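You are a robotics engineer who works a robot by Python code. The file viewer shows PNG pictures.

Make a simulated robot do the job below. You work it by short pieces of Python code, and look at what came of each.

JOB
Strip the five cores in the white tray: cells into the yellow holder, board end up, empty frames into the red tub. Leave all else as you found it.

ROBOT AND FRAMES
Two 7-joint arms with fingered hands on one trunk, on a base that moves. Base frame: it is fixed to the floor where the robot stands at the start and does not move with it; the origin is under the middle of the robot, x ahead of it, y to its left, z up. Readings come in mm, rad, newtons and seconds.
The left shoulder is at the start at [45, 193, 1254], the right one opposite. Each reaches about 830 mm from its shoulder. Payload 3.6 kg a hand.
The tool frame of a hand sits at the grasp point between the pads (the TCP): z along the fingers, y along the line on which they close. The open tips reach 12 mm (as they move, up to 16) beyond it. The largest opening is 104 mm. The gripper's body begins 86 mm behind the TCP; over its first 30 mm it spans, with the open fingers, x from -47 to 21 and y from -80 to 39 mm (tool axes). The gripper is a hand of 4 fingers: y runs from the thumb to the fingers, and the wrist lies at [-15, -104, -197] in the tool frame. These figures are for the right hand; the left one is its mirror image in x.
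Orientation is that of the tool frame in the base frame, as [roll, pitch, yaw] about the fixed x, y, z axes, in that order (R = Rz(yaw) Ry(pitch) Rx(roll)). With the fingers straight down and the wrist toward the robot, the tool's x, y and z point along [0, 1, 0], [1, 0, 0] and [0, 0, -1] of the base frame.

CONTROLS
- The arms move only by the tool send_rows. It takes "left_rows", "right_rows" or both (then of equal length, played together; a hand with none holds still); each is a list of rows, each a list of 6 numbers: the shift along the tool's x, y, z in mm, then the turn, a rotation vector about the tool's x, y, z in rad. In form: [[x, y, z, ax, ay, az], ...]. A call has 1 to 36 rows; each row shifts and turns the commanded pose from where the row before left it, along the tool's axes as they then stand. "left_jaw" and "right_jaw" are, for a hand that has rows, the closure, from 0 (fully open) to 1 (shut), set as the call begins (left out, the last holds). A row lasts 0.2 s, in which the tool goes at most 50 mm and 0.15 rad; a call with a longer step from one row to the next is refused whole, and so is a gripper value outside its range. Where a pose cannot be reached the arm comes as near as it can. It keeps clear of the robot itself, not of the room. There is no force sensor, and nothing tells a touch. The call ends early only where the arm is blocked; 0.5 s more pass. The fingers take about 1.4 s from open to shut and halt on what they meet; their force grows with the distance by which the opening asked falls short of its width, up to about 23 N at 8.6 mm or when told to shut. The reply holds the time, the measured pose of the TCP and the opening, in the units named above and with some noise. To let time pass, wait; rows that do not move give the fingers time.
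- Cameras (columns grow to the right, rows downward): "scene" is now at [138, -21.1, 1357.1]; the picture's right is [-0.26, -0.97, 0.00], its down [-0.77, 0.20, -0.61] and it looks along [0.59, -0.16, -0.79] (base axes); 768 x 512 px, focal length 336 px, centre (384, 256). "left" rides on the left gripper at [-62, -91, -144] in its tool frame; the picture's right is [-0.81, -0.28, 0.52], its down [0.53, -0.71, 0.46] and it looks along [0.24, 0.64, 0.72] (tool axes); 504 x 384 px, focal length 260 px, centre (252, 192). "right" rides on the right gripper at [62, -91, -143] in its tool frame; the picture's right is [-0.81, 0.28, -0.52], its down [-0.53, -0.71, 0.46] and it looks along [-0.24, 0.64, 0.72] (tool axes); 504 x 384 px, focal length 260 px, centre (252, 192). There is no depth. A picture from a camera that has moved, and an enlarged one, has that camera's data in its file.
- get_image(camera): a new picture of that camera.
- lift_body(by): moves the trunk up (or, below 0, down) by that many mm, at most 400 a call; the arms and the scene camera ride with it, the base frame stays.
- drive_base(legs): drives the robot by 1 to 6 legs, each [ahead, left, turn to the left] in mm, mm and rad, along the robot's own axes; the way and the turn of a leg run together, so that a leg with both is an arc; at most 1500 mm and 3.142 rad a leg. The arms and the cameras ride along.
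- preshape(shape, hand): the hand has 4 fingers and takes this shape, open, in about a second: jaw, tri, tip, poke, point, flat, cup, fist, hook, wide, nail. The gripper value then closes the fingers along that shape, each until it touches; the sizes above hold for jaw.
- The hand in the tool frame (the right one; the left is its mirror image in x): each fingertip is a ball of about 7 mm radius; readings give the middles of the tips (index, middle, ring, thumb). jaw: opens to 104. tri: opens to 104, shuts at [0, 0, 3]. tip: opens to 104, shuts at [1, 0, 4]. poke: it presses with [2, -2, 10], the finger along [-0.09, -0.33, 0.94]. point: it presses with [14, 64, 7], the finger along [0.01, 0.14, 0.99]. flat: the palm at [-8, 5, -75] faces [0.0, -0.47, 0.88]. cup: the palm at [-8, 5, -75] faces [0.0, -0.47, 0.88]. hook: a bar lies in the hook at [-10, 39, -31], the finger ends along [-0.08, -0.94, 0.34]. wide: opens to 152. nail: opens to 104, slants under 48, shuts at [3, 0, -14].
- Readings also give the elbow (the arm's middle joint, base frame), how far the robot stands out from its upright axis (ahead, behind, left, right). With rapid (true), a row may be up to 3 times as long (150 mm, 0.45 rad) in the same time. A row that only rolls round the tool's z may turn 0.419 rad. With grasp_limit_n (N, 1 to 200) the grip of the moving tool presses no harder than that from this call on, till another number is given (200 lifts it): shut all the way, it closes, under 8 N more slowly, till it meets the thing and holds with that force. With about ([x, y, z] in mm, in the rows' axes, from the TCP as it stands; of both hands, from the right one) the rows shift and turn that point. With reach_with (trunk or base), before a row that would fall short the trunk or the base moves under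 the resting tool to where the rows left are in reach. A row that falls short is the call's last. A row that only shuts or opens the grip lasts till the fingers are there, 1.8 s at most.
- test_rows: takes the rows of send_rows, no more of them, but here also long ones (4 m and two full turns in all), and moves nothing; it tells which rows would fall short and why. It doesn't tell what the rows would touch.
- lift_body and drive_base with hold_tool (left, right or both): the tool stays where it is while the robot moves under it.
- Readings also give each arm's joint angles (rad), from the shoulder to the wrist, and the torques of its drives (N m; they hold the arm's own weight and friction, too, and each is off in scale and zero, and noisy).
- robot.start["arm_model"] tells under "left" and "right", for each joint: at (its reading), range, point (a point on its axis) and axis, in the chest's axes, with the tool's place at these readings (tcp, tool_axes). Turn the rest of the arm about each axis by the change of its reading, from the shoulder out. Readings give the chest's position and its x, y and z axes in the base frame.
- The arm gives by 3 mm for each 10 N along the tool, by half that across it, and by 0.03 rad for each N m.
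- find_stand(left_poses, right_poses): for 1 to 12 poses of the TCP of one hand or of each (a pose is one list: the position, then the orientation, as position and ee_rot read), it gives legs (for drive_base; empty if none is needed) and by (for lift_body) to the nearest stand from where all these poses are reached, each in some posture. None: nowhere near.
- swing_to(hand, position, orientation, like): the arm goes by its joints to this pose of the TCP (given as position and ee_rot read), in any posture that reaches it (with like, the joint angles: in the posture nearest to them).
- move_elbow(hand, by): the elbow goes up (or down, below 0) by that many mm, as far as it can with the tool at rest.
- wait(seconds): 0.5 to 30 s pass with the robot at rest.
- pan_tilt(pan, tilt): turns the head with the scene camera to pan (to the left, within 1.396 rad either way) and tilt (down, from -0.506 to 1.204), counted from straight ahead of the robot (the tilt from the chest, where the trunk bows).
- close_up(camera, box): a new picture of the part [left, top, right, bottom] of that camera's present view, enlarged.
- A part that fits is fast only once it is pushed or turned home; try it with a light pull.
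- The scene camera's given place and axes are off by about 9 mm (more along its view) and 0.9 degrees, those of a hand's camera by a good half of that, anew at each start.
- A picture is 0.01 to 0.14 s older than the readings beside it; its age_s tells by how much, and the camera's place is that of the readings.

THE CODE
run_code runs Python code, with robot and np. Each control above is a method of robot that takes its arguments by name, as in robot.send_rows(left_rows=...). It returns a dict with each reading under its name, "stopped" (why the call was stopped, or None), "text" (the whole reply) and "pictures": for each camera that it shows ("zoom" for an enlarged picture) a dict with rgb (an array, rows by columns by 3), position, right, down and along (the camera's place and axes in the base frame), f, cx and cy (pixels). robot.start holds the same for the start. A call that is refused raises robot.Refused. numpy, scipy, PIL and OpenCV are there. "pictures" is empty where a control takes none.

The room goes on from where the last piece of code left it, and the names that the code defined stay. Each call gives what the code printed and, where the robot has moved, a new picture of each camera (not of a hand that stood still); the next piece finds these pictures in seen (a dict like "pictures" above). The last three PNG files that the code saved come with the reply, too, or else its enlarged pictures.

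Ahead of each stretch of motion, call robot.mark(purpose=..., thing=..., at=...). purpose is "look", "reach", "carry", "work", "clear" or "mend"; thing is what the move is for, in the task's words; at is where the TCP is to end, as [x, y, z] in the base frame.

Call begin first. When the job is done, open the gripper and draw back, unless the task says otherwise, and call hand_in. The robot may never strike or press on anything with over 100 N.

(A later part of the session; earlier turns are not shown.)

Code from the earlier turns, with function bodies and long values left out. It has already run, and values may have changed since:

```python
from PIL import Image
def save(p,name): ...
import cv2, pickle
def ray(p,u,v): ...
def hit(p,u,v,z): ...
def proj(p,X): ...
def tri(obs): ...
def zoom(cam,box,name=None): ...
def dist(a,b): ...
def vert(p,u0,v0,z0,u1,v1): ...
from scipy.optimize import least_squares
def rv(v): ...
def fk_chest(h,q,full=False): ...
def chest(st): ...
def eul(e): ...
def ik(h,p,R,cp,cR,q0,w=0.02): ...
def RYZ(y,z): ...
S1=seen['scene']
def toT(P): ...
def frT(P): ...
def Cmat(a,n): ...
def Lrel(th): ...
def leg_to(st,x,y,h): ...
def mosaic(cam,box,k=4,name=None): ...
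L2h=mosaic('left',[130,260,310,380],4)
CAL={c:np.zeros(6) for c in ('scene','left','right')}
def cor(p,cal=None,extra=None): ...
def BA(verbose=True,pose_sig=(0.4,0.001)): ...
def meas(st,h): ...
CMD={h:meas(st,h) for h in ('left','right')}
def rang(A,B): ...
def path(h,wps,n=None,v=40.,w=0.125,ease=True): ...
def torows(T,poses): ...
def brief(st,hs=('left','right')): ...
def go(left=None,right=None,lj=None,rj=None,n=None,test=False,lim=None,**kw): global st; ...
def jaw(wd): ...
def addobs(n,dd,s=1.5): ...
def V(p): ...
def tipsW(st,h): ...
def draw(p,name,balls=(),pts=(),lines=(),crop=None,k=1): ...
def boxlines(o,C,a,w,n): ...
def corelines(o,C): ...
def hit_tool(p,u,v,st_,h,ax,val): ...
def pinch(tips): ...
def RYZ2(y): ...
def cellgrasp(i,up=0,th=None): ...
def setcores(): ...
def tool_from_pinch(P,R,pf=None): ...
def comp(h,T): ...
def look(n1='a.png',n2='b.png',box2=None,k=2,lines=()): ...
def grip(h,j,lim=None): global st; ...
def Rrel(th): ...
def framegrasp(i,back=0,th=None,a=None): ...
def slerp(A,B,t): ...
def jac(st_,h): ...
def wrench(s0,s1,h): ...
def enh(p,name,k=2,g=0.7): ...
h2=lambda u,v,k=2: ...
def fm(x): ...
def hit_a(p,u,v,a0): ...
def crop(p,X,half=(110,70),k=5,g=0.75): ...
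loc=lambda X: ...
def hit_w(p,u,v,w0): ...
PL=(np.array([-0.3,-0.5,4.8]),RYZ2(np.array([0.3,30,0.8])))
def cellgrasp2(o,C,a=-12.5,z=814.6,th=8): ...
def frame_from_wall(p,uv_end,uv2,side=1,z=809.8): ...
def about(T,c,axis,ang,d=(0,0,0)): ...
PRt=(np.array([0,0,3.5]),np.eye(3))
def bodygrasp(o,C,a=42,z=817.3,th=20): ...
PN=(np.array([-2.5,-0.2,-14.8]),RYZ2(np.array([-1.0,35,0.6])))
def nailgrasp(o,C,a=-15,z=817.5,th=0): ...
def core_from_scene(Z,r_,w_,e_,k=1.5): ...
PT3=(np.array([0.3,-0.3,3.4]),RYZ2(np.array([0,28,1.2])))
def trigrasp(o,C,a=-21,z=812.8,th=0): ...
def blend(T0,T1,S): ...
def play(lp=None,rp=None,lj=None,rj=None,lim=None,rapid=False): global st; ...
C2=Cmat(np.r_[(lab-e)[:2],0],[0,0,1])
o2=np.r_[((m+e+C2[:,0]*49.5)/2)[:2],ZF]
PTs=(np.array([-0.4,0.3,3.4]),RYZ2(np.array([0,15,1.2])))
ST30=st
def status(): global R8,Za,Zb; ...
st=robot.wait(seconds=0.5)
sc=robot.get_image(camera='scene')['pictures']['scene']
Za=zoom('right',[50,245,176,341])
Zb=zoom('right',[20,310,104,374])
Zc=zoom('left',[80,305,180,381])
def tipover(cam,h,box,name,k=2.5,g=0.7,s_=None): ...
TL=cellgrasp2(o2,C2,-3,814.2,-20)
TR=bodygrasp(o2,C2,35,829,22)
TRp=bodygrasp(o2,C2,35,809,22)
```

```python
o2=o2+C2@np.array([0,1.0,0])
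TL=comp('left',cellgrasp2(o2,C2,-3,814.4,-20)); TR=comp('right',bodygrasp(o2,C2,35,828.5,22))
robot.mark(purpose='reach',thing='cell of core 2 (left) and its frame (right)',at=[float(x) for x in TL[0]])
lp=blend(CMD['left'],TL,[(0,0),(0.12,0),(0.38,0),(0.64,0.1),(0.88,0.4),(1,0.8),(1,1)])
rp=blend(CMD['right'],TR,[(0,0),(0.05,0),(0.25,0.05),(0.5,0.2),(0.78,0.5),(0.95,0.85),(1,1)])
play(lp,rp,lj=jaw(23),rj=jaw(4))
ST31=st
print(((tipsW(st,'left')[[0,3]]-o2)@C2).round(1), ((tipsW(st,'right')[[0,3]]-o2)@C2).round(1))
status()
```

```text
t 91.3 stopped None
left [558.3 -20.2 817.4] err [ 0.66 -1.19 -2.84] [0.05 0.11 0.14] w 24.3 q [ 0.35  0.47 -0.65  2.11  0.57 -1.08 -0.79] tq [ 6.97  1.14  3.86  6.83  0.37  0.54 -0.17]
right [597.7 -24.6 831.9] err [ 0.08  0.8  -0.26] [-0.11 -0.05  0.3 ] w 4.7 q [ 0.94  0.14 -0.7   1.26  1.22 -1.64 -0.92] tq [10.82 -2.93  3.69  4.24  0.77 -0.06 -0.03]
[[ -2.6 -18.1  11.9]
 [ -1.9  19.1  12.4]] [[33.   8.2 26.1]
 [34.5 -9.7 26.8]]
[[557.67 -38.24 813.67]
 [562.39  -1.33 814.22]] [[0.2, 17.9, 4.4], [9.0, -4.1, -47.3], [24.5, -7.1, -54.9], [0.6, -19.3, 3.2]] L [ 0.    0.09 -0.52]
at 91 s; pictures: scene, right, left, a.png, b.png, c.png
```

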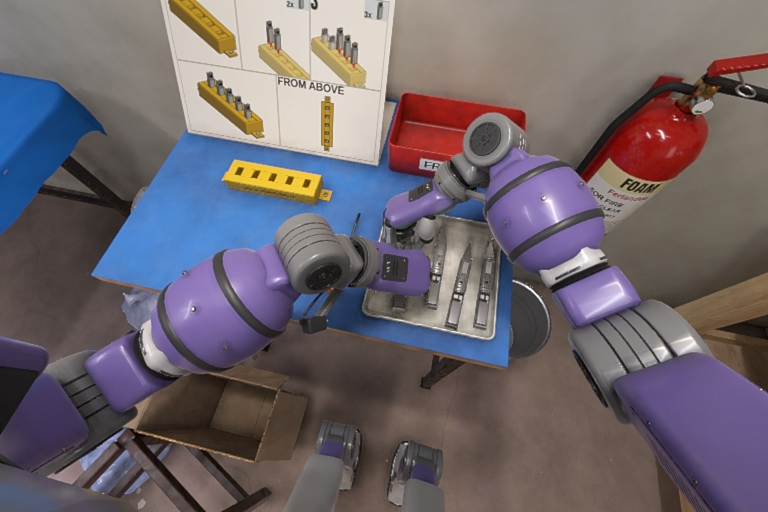

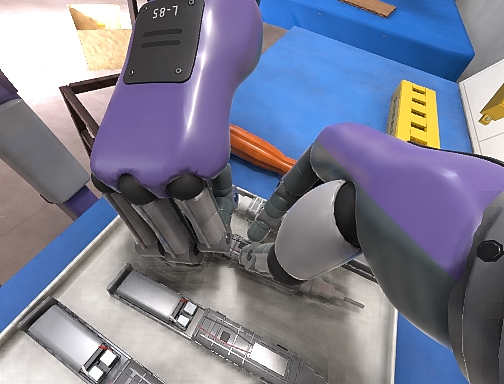

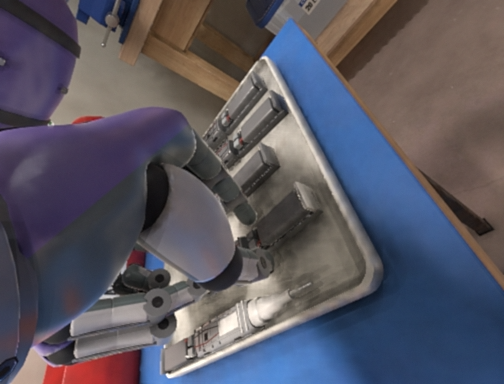

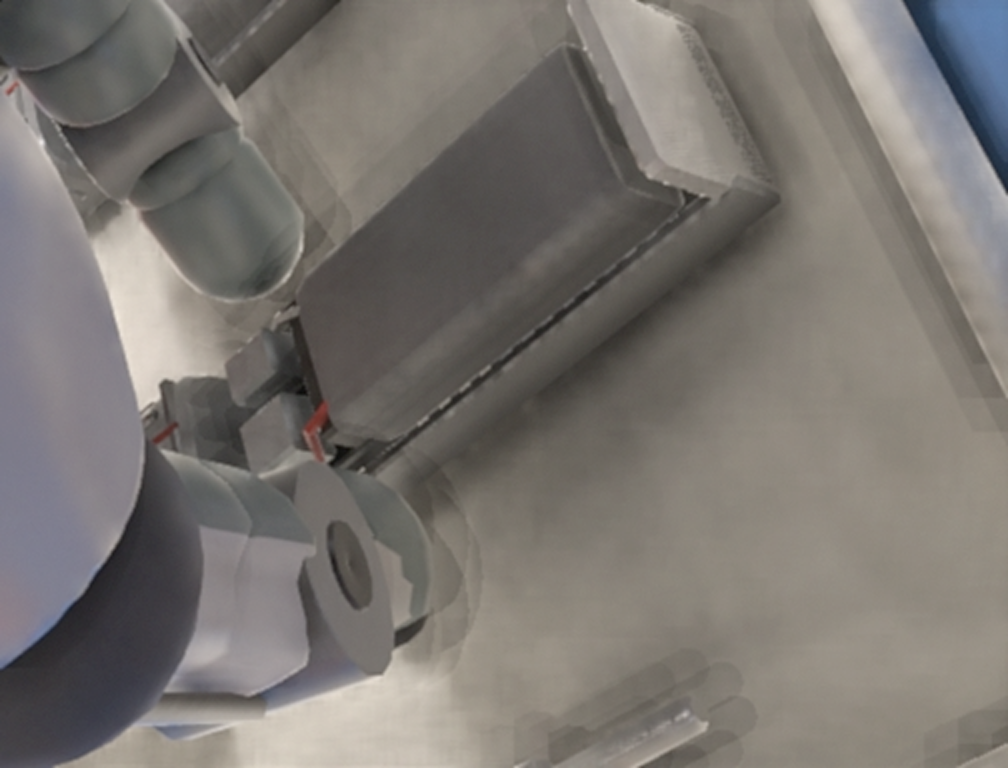

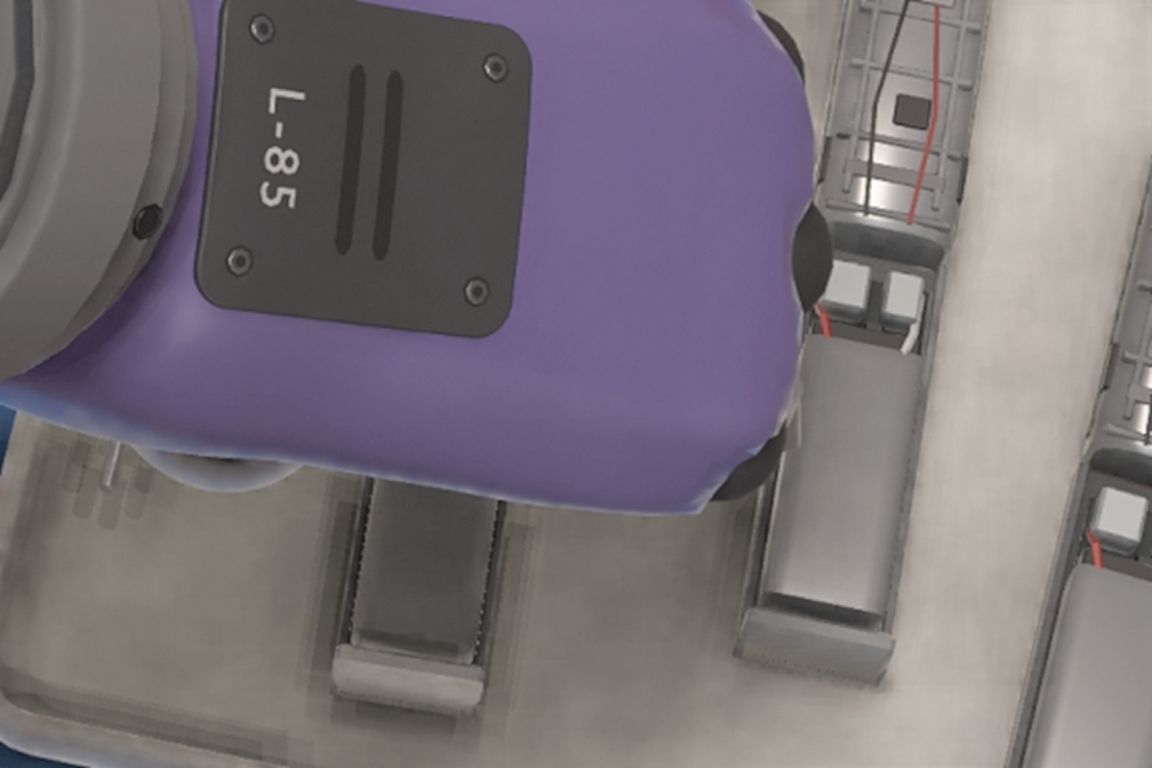

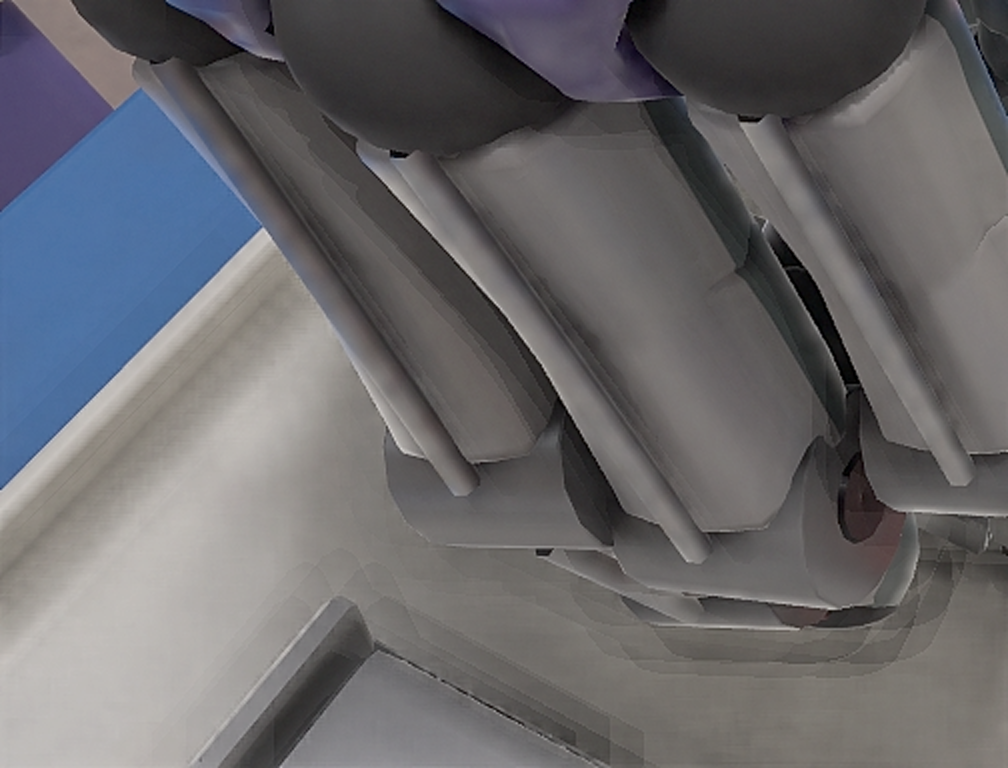

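```python
S6h=mosaic('scene',[205,150,345,215],6); R6h=mosaic('right',[375,70,455,165],6)
robot.mark(purpose='work',thing='pull the cell out of core 2',at=[558.,-20.,835.])
R0_=CMD['right']
rp=[(R0_[0]+np.array([0,0,-d]),R0_[1]) for d in (1,2,5,10,15,18,18)]
play([CMD['left']]*7,rp,lj=1.0,lim=200)
ST32=st
def both():
    print('L',((tipsW(st,'left')[[0,3]]-o2)@C2).round(1).tolist(),np.array(st['left_fingertips'])[[0,3]].tolist(),'F',wrench(ST31,st,'left')[0].round(1))
    print('R',((tipsW(st,'right')[[0,3]]-o2)@C2).round(1).tolist(),np.array(st['right_fingertips'])[[0,3]].tolist(),'F',wrench(ST31,st,'right')[0].round(1))
both()
Za=zoom('left',[215,175,355,281]); Za['cam']='left'; enh(Za,'a.png',2,0.7)
```

```text
t 93.6 stopped None
left [558.  -19.  818.6] err [ 0.36  0.01 -1.64] [0.05 0.11 0.14] w 12.7 q [ 0.35  0.47 -0.65  2.1   0.58 -1.08 -0.79] tq [ 6.03  0.08  2.47  7.51  1.    0.8  -0.11]
right [603.4 -25.9 828.7] err [ 5.78 -0.5  14.54] [-0.56 -0.18  0.24] w 6.3 q [ 0.96  0.13 -0.71  1.21  1.21 -1.63 -0.95] tq [-0.36 -0.89 -5.86 -0.53 -1.64  1.41 -0.54]
L [[-5.4, -11.4, 13.5], [-3.3, 13.4, 14.7]] [[-2.0, 12.4, 3.0], [0.1, -12.4, 2.0]] F [1.9 2.9 0.2]
R [[39.0, 7.0, 23.2], [34.5, -10.0, 26.4]] [[1.0, 8.0, 4.3], [6.4, -9.0, 3.1]] F [  1.6 -10.5  32.8]
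at 94 s; pictures: scene, right, left, a.png
```

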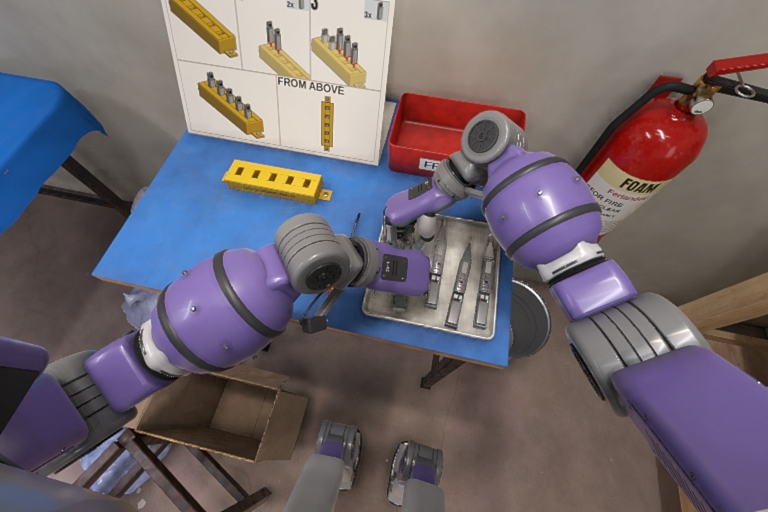

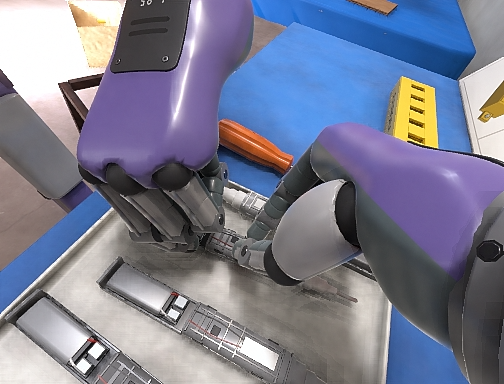

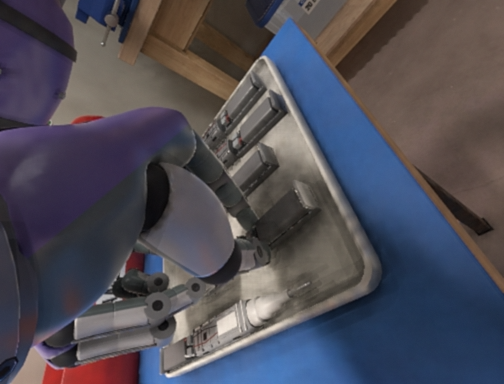

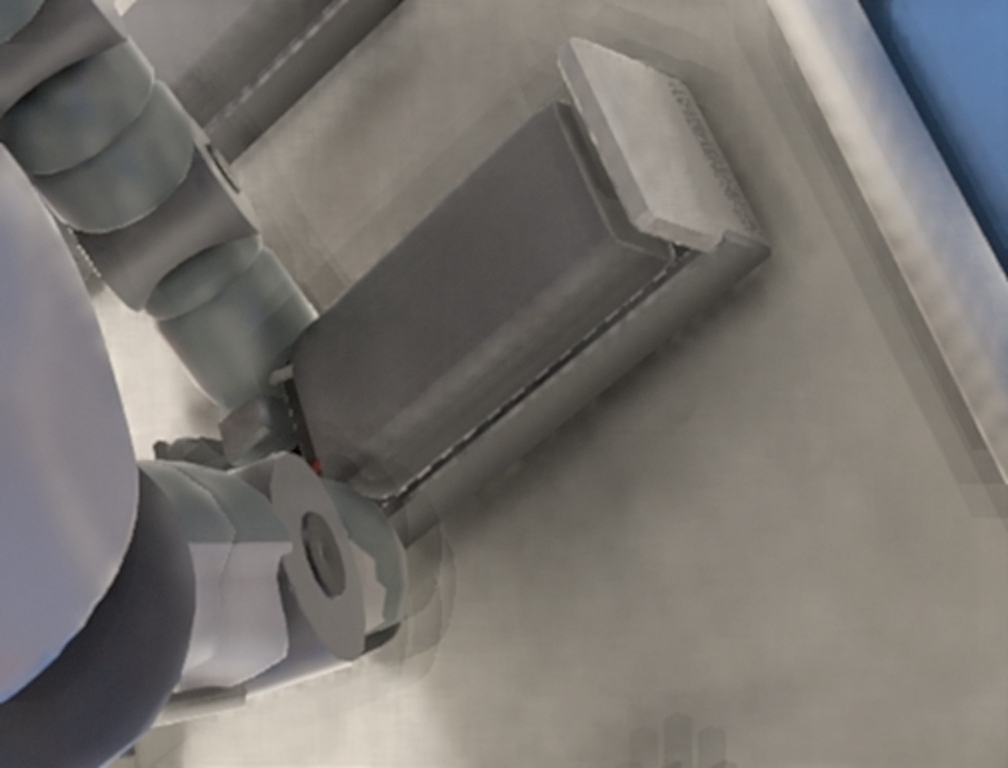

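```python
L0_=CMD['left']
play([(L0_[0]+np.array([0,0,9]),L0_[1])],None)
ST33=st; both()
Za=zoom('left',[215,175,355,281]); Za['cam']='left'; enh(Za,'a.png',2,0.7)
```

```text
t 95.0 stopped None
left [558.5 -20.  829.7] err [ 0.86 -0.99  0.46] [ 0.03 -0.    0.14] w 12.6 q [ 0.35  0.47 -0.64  2.13  0.58 -1.11 -0.79] tq [ 6.4   1.98  3.8   6.8   0.25  0.57 -0.13]
L [[-4.8, -12.4, 24.6], [-2.7, 13.1, 25.6]] [[-2.0, 12.4, 3.0], [0.0, -13.1, 2.2]] F [-0.2 -0.2  0.3]
R [[36.2, 8.4, 25.8], [35.0, -11.5, 26.9]] [[1.2, 9.2, 3.3], [2.8, -10.7, 2.9]] F [ -8.2 -11.1  36.4]
at 95 s; pictures: scene, right, left, a.png
```

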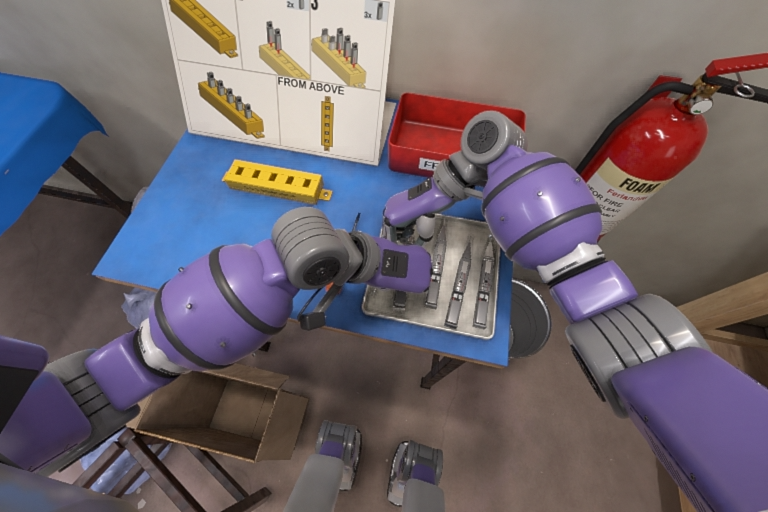

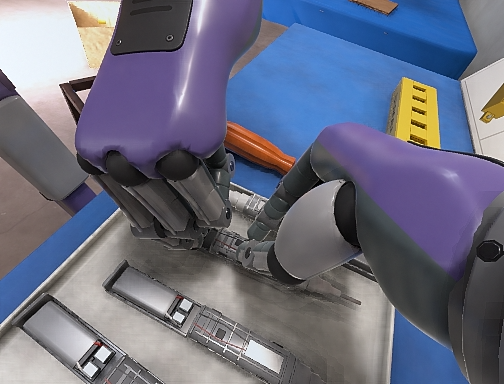

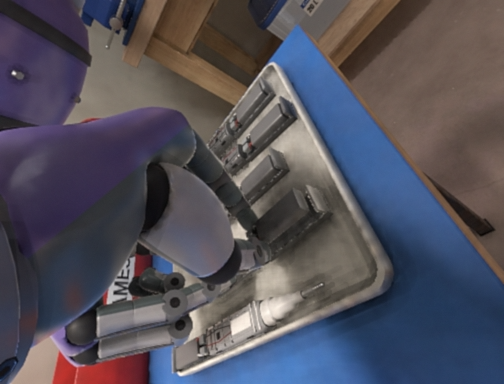

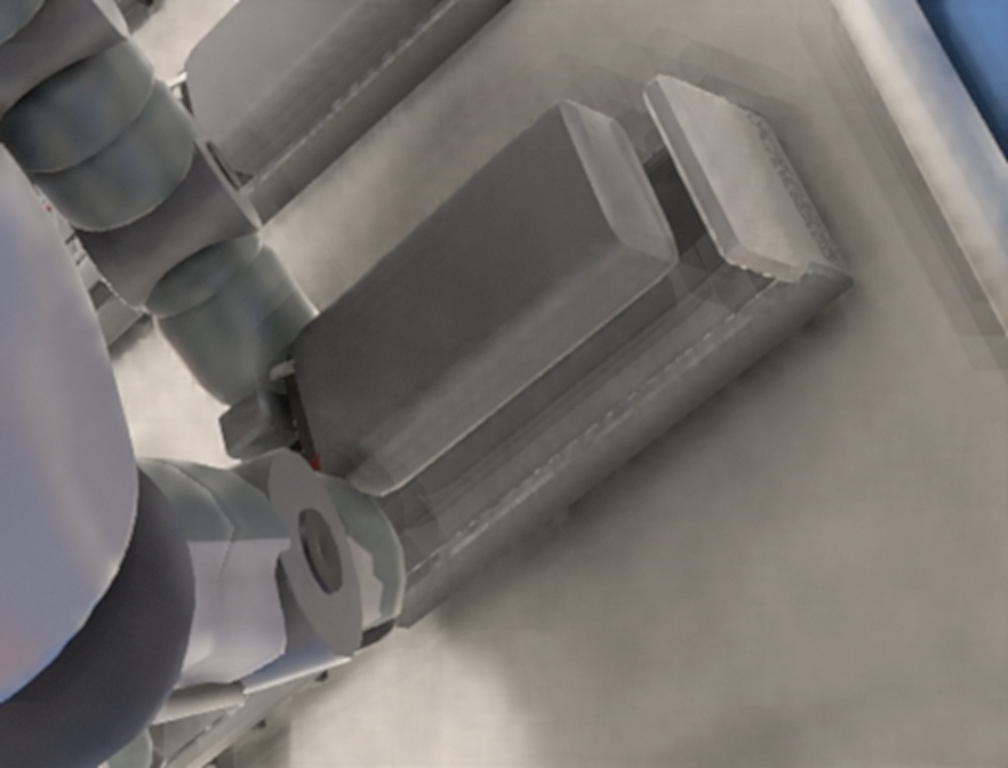

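```python
LA0=Za
robot.mark(purpose='carry',thing='cell of core 2 (let it swing board end up)',at=[555.,-20.,865.])
play([CMD['left']]*2,None,lj=1.0,lim=2)
ST34=st; both()
Za=zoom('left',[215,175,355,281]); Za['cam']='left'; enh(Za,'a.png',2,0.7)
```

```text
t 95.9 stopped None
left [558.3 -19.9 829.9] err [ 0.66 -0.89  0.66] [ 0.03 -0.    0.14] w 13.8 q [ 0.35  0.47 -0.64  2.13  0.58 -1.11 -0.79] tq [ 6.23  1.26  3.69  6.85  0.31  0.6  -0.19]
L [[-3.2, -13.8, 24.8], [-4.3, 12.5, 24.8]] [[-0.3, 13.9, 3.7], [-1.6, -12.4, 2.7]] F [-0.3  0.5  0.7]
R [[35.8, 9.3, 25.3], [35.2, -9.8, 25.3]] [[1.2, 9.2, 3.3], [1.8, -9.9, 3.7]] F [-10.8 -11.5  37.4]
at 96 s; pictures: scene, a.png
```

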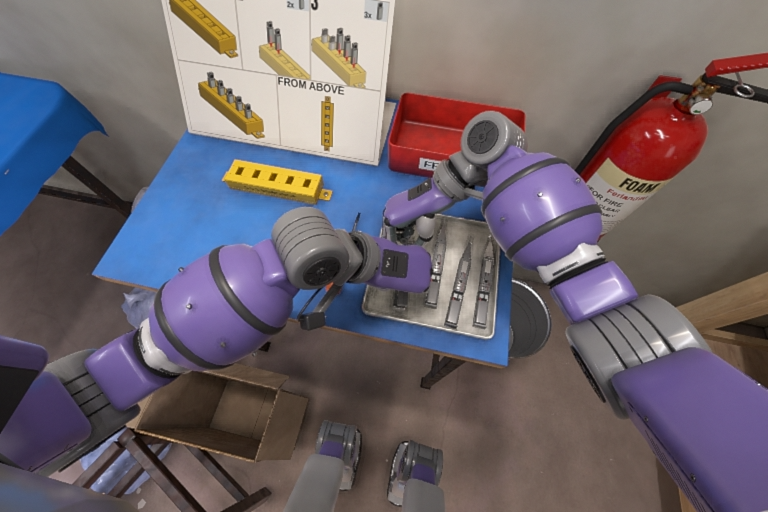

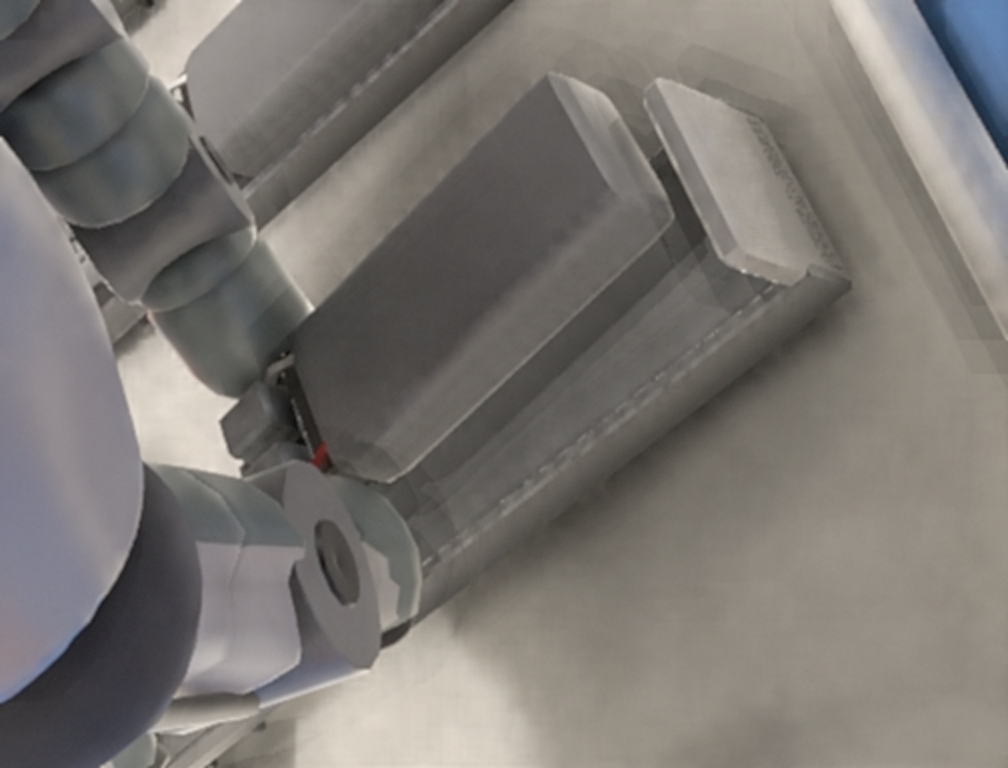

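```python
play([CMD['left']]*3,None,lj=1.0,lim=1)
ST35=st; both()
Za=zoom('left',[215,175,355,281]); Za['cam']='left'; enh(Za,'a.png',2,0.7)
```

```text
t 97.0 stopped None
left [558.4 -19.9 830. ] err [ 0.76 -0.89  0.76] [ 0.03 -0.    0.14] w 14.7 q [ 0.35  0.47 -0.64  2.13  0.58 -1.11 -0.79] tq [ 6.15  1.65  3.71  6.54  0.25  0.55 -0.16]
L [[-2.8, -14.1, 24.9], [-2.1, 14.8, 25.8]] [[0.0, 14.2, 3.8], [0.6, -14.7, 2.5]] F [-0.4  0.4  1.3]
R [[36.0, 9.6, 25.2], [35.4, -9.5, 25.2]] [[1.2, 9.2, 3.3], [1.8, -9.9, 3.7]] F [ -9.9 -10.5  36.6]
at 97 s; pictures: scene, a.png
```

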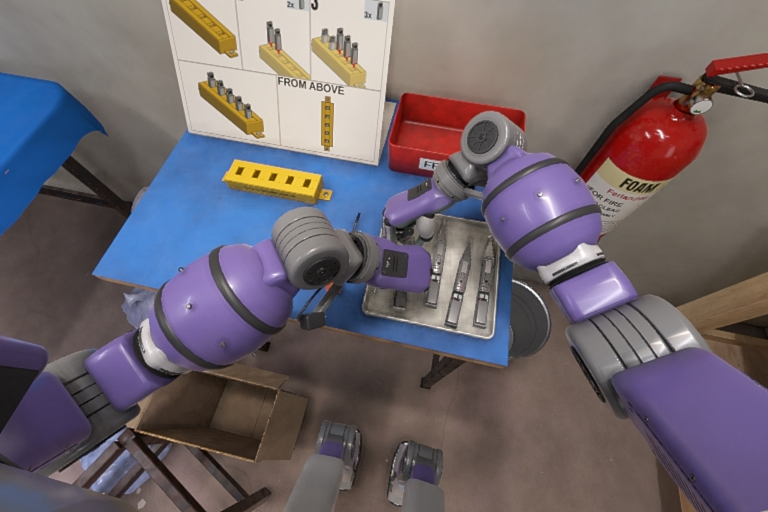

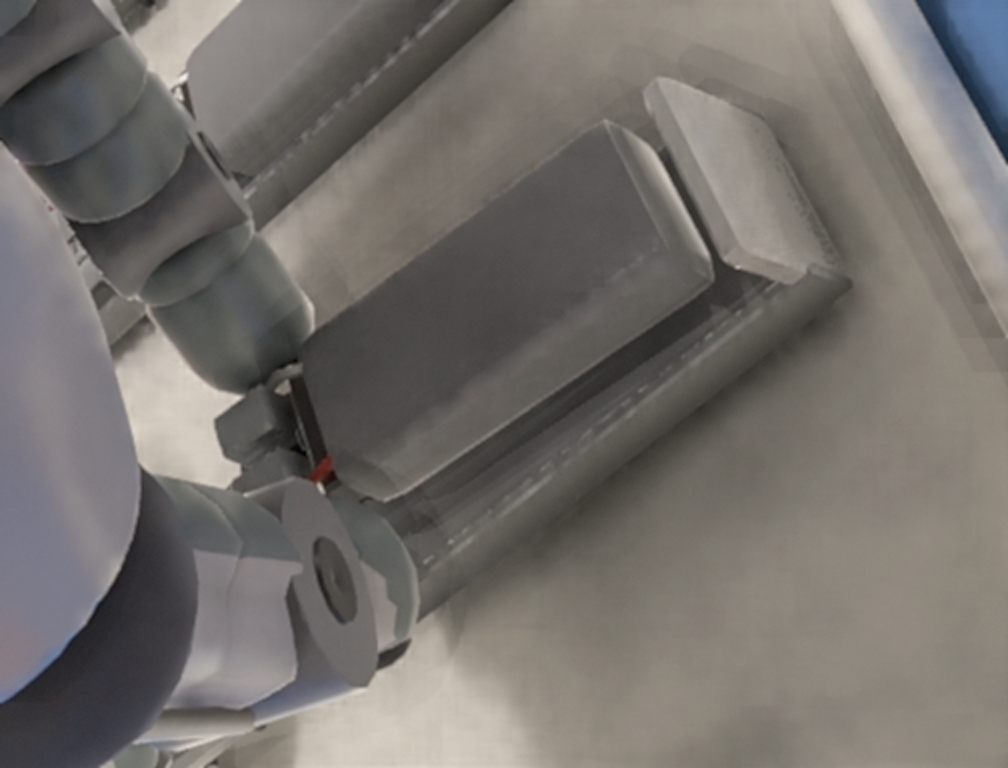

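```python
L0_=CMD['left']
lp=[(L0_[0]+C2@np.array([a_,0,n_]),L0_[1]) for a_,n_ in [(-0.5,3),(-2,7),(-4,11),(-6,15),(-7.5,18)]]
play(lp,None,lj=1.0,lim=1)
ST36=st; both()
Za=zoom('left',[215,175,355,281]); Za['cam']='left'; enh(Za,'a.png',2,0.7)
```

```text
t 98.9 stopped None
left [552.  -19.1 846.8] err [ 1.82 -0.9  -0.44] [ 0.03 -0.    0.14] w 14.7 q [ 0.35  0.47 -0.63  2.2   0.57 -1.17 -0.75] tq [ 6.18  1.16  3.46  6.54  0.27  0.56 -0.15]
L [[-9.3, -14.0, 41.7], [-8.6, 14.9, 42.6]] [[0.0, 14.2, 3.8], [0.6, -14.7, 2.5]] F [-0.4  0.9  1.7]
R [[36.6, 8.9, 25.6], [34.5, -10.7, 26.7]] [[1.2, 9.2, 3.3], [3.6, -10.4, 3.2]] F [-6.9 -8.3 34.4]
at 99 s; pictures: scene, left, a.png
```

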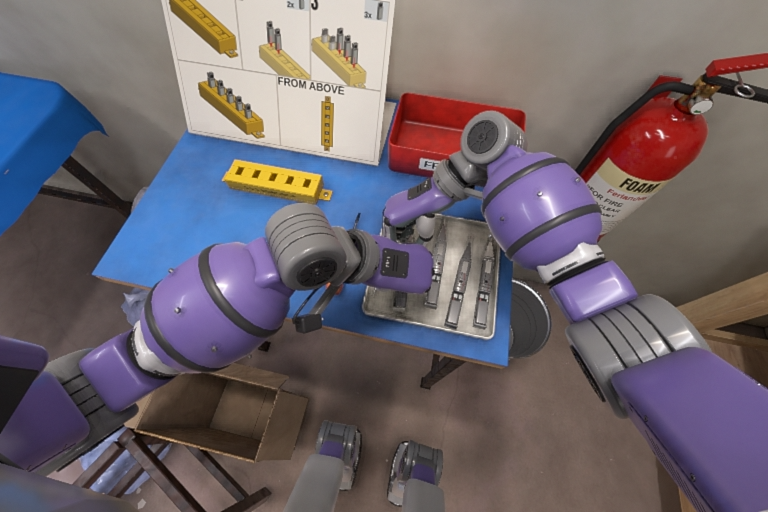

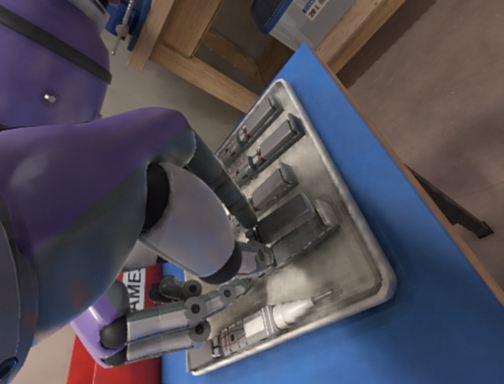

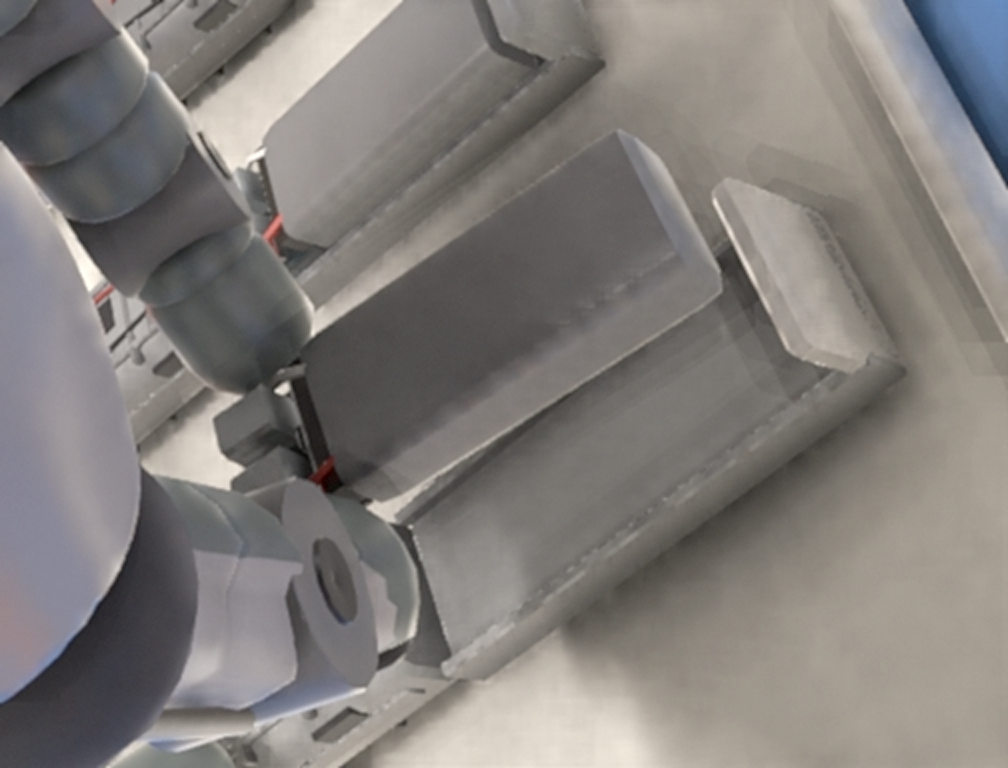

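```python
print(CAL)
for n_ in ['S1','S2','S3','S4','S5','S6','S5h','R5h','L2h','H','S6h','R6h']:
    p=globals()[n_]; print(n_,p['rgb'].shape,p.get('cam'),np.round(p['position'],1),round(p['f']),p.get('ex'))
enh(S6h,'a.png',1.8,1.0); enh(R6h,'b.png',2,1.0); enh(L2h,'c.png',1.5,1.0)
```

```text
{'scene': array([ 6.43, -4.22,  6.2 , -0.01,  0.01, -0.01]), 'left': array([-0.72,  4.46,  3.91, -0.  ,  0.  ,  0.01]), 'right': array([-0.57, -2.71, -2.04, -0.01, -0.01, -0.  ])}
S1 (512, 768, 3) scene [ 125.6   15.1 1343.2] 336 None
S2 (920, 920, 3) scene [ 344.    28.7 1343.2] 1343 [ 0.02  0.1  -0.15 -0.    0.   -0.  ]
S3 (960, 840, 3) scene [ 344.1   28.6 1342.6] 2014 [ 0.08 -0.12  0.2   0.   -0.    0.  ]
S4 (660, 540, 3) scene [ 344.1   28.7 1342.7] 2014 [ 0.08 -0.12  0.2   0.   -0.    0.  ]
S5 (780, 690, 3) scene [ 343.6   28.8 1343.5] 2014 [-0.03  0.04 -0.1  -0.    0.    0.  ]
S6 (600, 630, 3) scene [ 342.9   28.8 1343.7] 2014 None
S5h (390, 570, 3) scene [ 343.6   28.8 1343.5] 2014 None
R5h (570, 450, 3) right [ 579.4 -123.4 1015. ] 1561 None
L2h (480, 720, 3) left [ 583.     4.9 1128.3] 1040 None
H (512, 768, 3) None [ 138.   -21.1 1357.1] 2149 None
S6h (390, 840, 3) scene [ 343.9   28.7 1343. ] 2014 None
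R6h (570, 480, 3) right [ 584.5 -114.3  988.9] 1561 None
at 99 s; pictures: a.png, b.png, c.png
```

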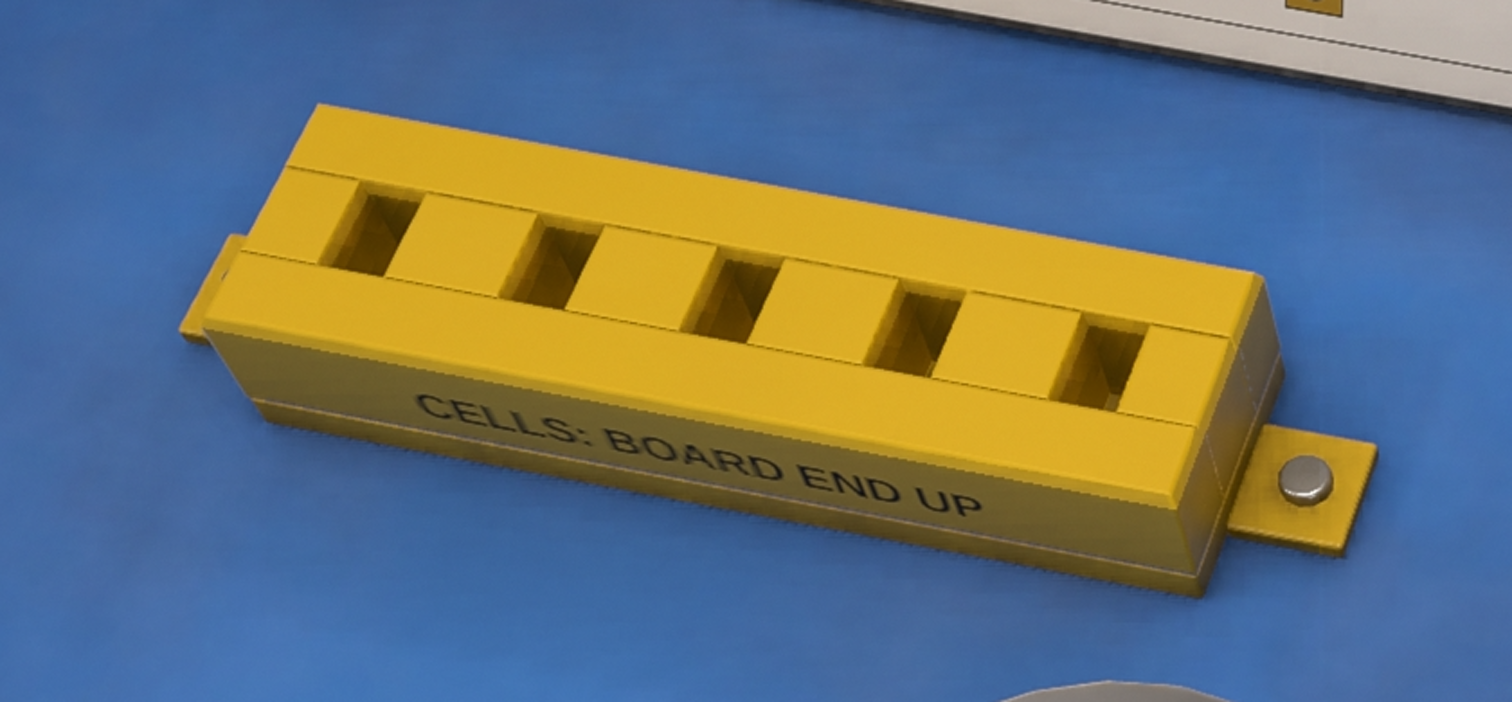

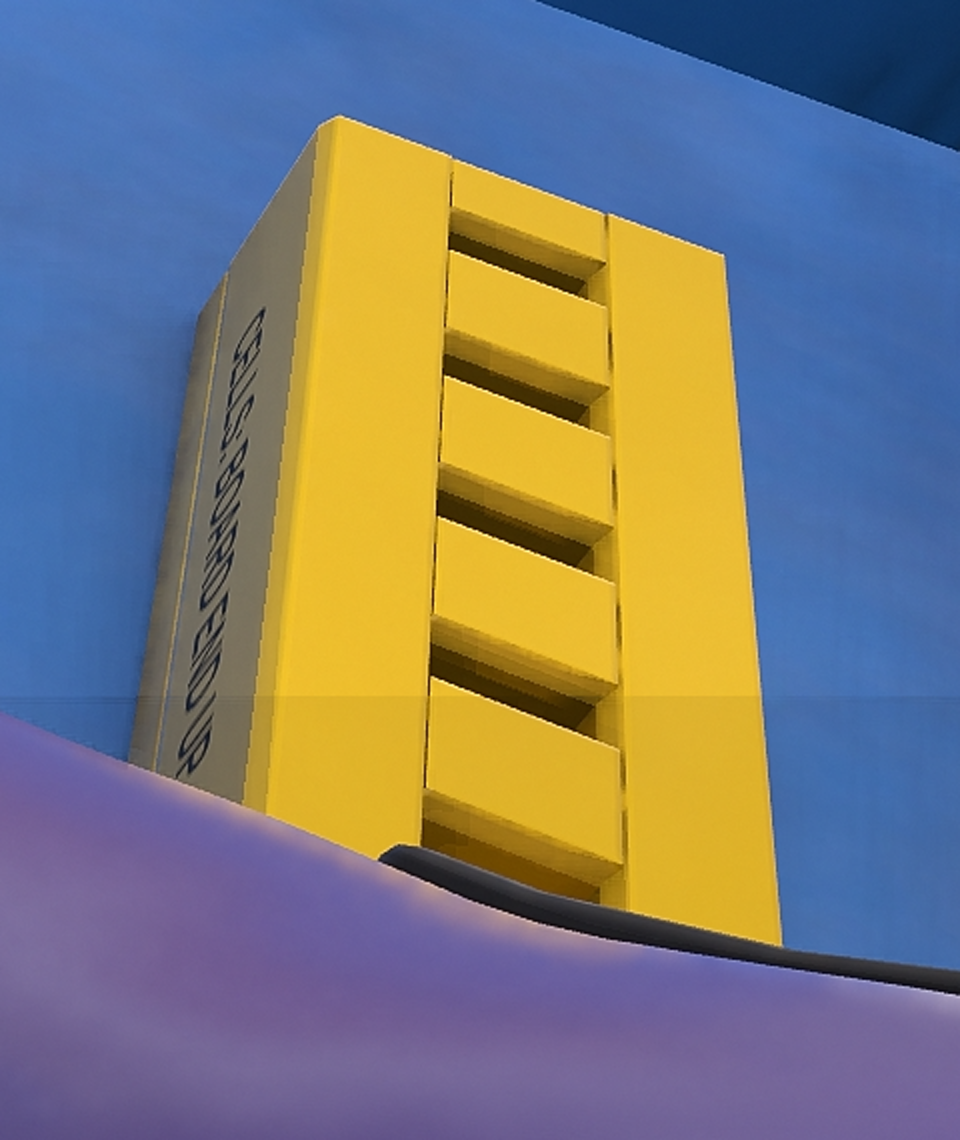

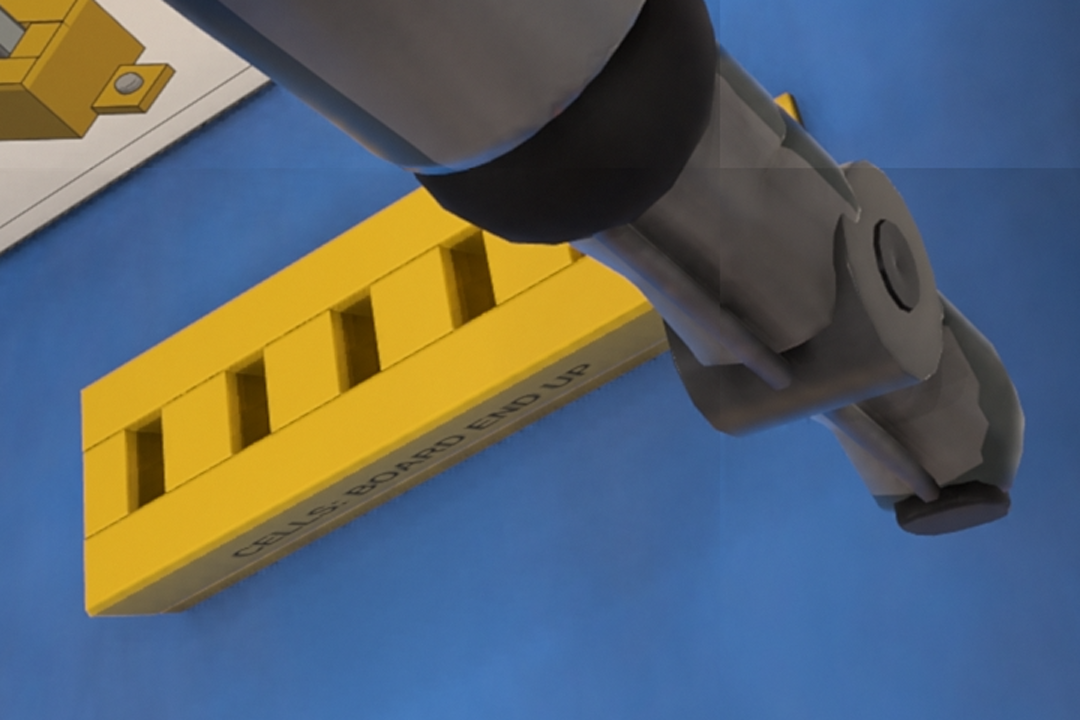

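```python
HO=[]
def addH(p,k,d):
    for (i,c),uv in d.items(): HO.append((p,i,c,h2(uv[0],uv[1],k)))
addH(S6h,1.8,{(1,'FL'):(360,180),(1,'FR'):(427,194),(1,'NL'):(318,265),(1,'NR'):(385,277),(2,'FL'):(535,211),(2,'FR'):(603,225),(2,'NL'):(497,297),(2,'NR'):(565,310),(3,'FL'):(717,244),(3,'FR'):(785,258),(3,'NL'):(680,330),(3,'NR'):(748,344),(4,'FL'):(897,278),(4,'FR'):(967,291),(4,'NL'):(864,365),(4,'NR'):(932,378),(5,'FL'):(1080,311),(5,'FR'):(1150,325),(5,'NL'):(1049,400),(5,'NR'):(1117,413)})
addH(R6h,2,{(1,'NL'):(451,205),(1,'FL'):(607,262),(1,'NR'):(448,249),(1,'FR'):(607,307),(2,'NL'):(446,326),(2,'FL'):(610,388),(2,'NR'):(443,375),(2,'FR'):(611,437),(3,'NL'):(439,462),(3,'FL'):(614,526),(3,'NR'):(436,515),(3,'FR'):(615,584),(4,'NL'):(432,613),(4,'FL'):(618,685),(4,'NR'):(429,675),(4,'FR'):(620,748),(5,'NL'):(425,787),(5,'FL'):(624,864)})
addH(L2h,1.5,{(1,'FL'):(125,430),(1,'FR'):(162,409),(1,'NL'):(129,513),(1,'NR'):(166,492),(2,'FL'):(226,371),(2,'FR'):(263,350),(2,'NL'):(232,455),(2,'NR'):(271,433),(3,'FL'):(330,311),(3,'FR'):(370,288),(3,'NL'):(341,392),(3,'NR'):(381,370),(4,'FL'):(441,247),(4,'NL'):(454,329),(4,'NR'):(496,306)})
def hframe(x):
    return np.array(x[:3]),rv(np.array([0,0,x[3]]))
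def slotpt(x,i,c=None):
    o,Rh=hframe(x); q=np.array([0,(3-i)*x[4],0.])
    if c: q+=np.array([(1 if c[0]=='F' else -1)*x[5]/2,(1 if c[1]=='L' else -1)*x[6]/2,0])
    return o+Rh@q
def resH(x): return np.concatenate([(proj(V(p),slotpt(x,i,c))-np.array(uv))/p['f']*np.linalg.norm(x[:3]-np.array(p['position'])) for p,i,c,uv in HO])
s=least_squares(resH,[793,237,827,-0.241,35,20.3,12.4]); HX=s.x; print(HX.round(3),toT(HX[:3]).round(1))
rr=s.fun.reshape(-1,2)
for p in (S6h,R6h,L2h):
    m=np.array([o_[0] is p for o_ in HO]); print(p['cam'],rr[m].mean(0).round(2),rr[m].std(0).round(2))
for i in range(1,6): print(i,slotpt(HX,i).round(1),toT(slotpt(HX,i)).round(1))
# outer corners, table height
for nm,uv in dict(FL=(318,103),FR=(1264,274),NL=(203,326),NR=(1176,505)).items(): print(nm,toT(hit(V(S6h),*h2(*uv,1.8),HX[2])).round(1))
enh(S1,'a.png',2,0.8)
```

```text
[772.56 218.74 831.59  -0.24  33.69  19.16  12.49] [698.  396.8 831.6]
scene [ 0.23 -0.39] [0.27 0.26]
right [-0.23  0.16] [0.2  0.09]
left [-0.23  0.26] [0.18 0.35]
1 [788.4 284.2 831.6] [697.7 464.2 831.6]
2 [780.5 251.5 831.6] [697.9 430.5 831.6]
3 [772.6 218.7 831.6] [698.  396.8 831.6]
4 [764.7 186.  831.6] [698.2 363.1 831.6]
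5 [756.8 153.2 831.6] [698.3 329.4 831.6]
FL [722.1 485.4 831.6]
FR [722.7 307.1 831.6]
NL [670.4 484.2 831.6]
NR [671.5 307.  831.6]
at 99 s; pictures: a.png
```

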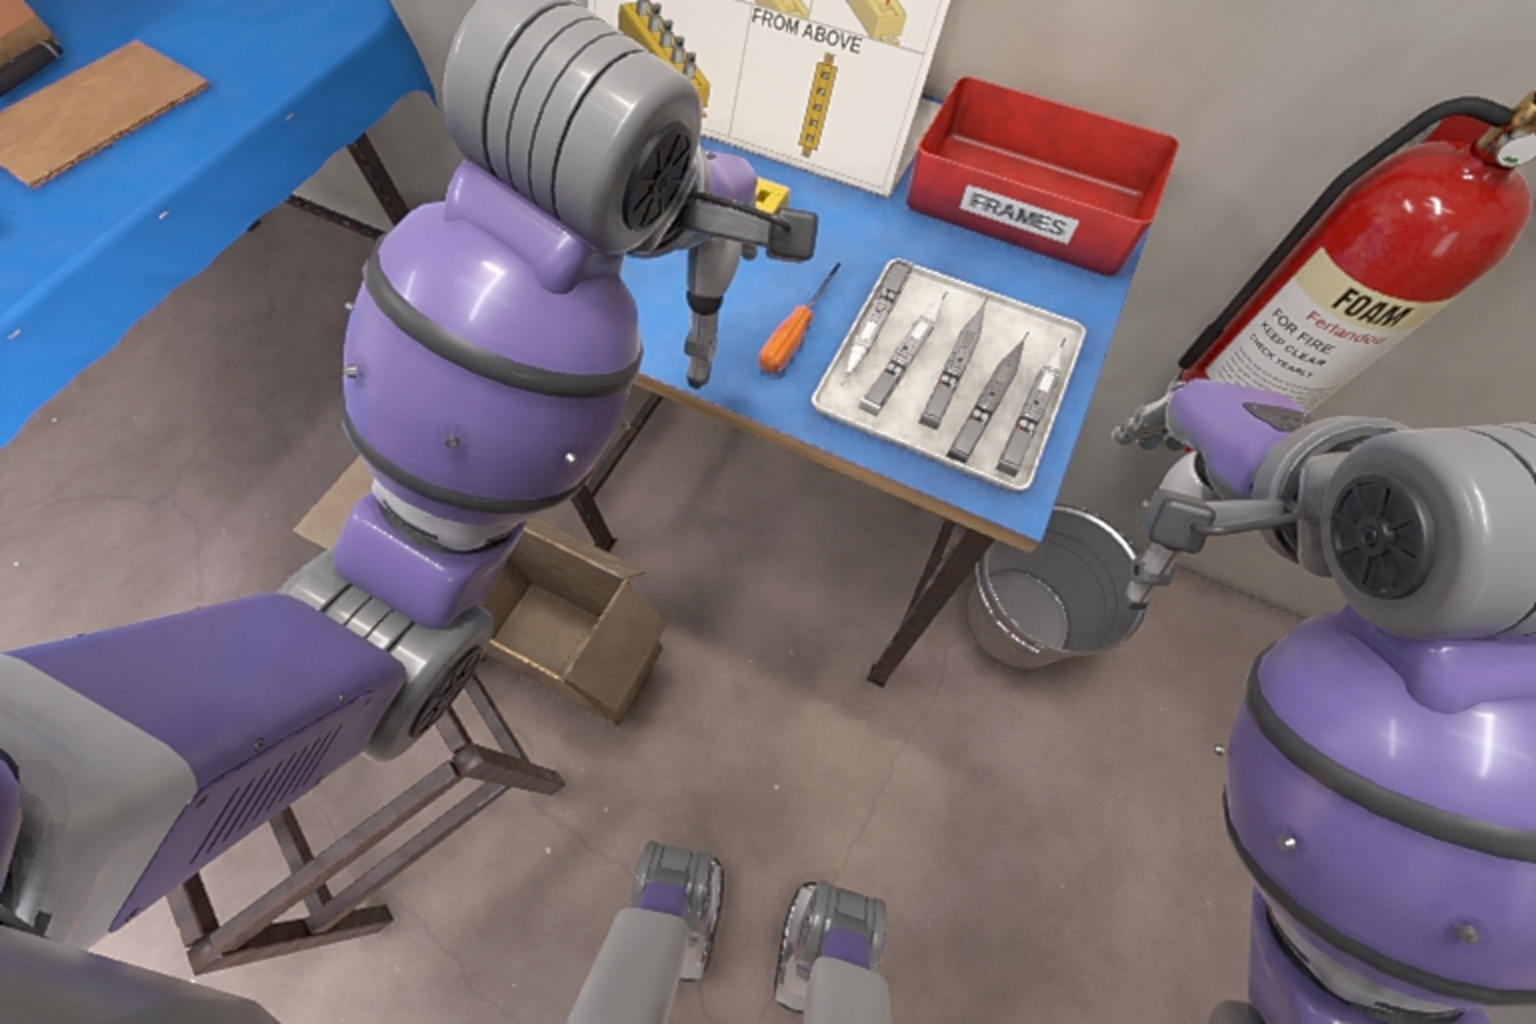

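```python
S1['cam']='scene'
scn=seen['scene']; scn['cam']='scene'
for nm,a_,b_ in [('FL',(962,77),(806,186)),('NL',(917,148),(777,288)),('FR',(1180,140),(1053,219))]:
    X,e=tri([(V(S1),*h2(*a_)),(V(sc),*h2(*b_))]); print(nm,toT(X).round(0),e)
for z in (870,880):
    print(z,[toT(hit(V(S1),*h2(*uv),z)).round(0).tolist() for uv in [(917,148),(962,77),(1180,140),(1150,222)]])
print('base',[toT(hit(V(S1),*h2(*uv),800)).round(0).tolist() for uv in [(907,205),(1115,275)]])
print('driver',toT(hit(V(S1),*h2(770,368),812)).round(0),toT(hit(V(S1),*h2(805,310),812)).round(0),toT(hit(V(S1),*h2(839,264),806)).round(0))
print('card',[toT(hit(V(sc),*h2(*uv),800)).round(0).tolist() for uv in [(375,265),(756,329)]], 'table left',[toT(hit(V(sc),*h2(*uv),800)).round(0).tolist() for uv in [(184,551),(375,265)]])
Tb=mosaic('scene',[380,85,535,185],4,'a.png')
```

```text
FL [931. 193. 874.] [0.4, 0.4]
NL [783. 192. 880.] [0.0, 0.0]
FR [947. -56. 868.] [1.2, 1.2]
870 [[797.0, 195.0, 870.0], [938.0, 194.0, 870.0], [941.0, -54.0, 870.0], [799.0, -53.0, 870.0]]
880 [[783.0, 192.0, 880.0], [921.0, 191.0, 880.0], [924.0, -52.0, 880.0], [785.0, -51.0, 880.0]]
base [[797.0, 192.0, 800.0], [798.0, -51.0, 800.0]]
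driver [504. 224. 812.] [588. 225. 812.] [669. 222. 806.]
card [[795.0, 640.0, 800.0], [801.0, 216.0, 800.0]] table left [[449.0, 642.0, 800.0], [795.0, 640.0, 800.0]]
at 99 s; pictures: a.png
```

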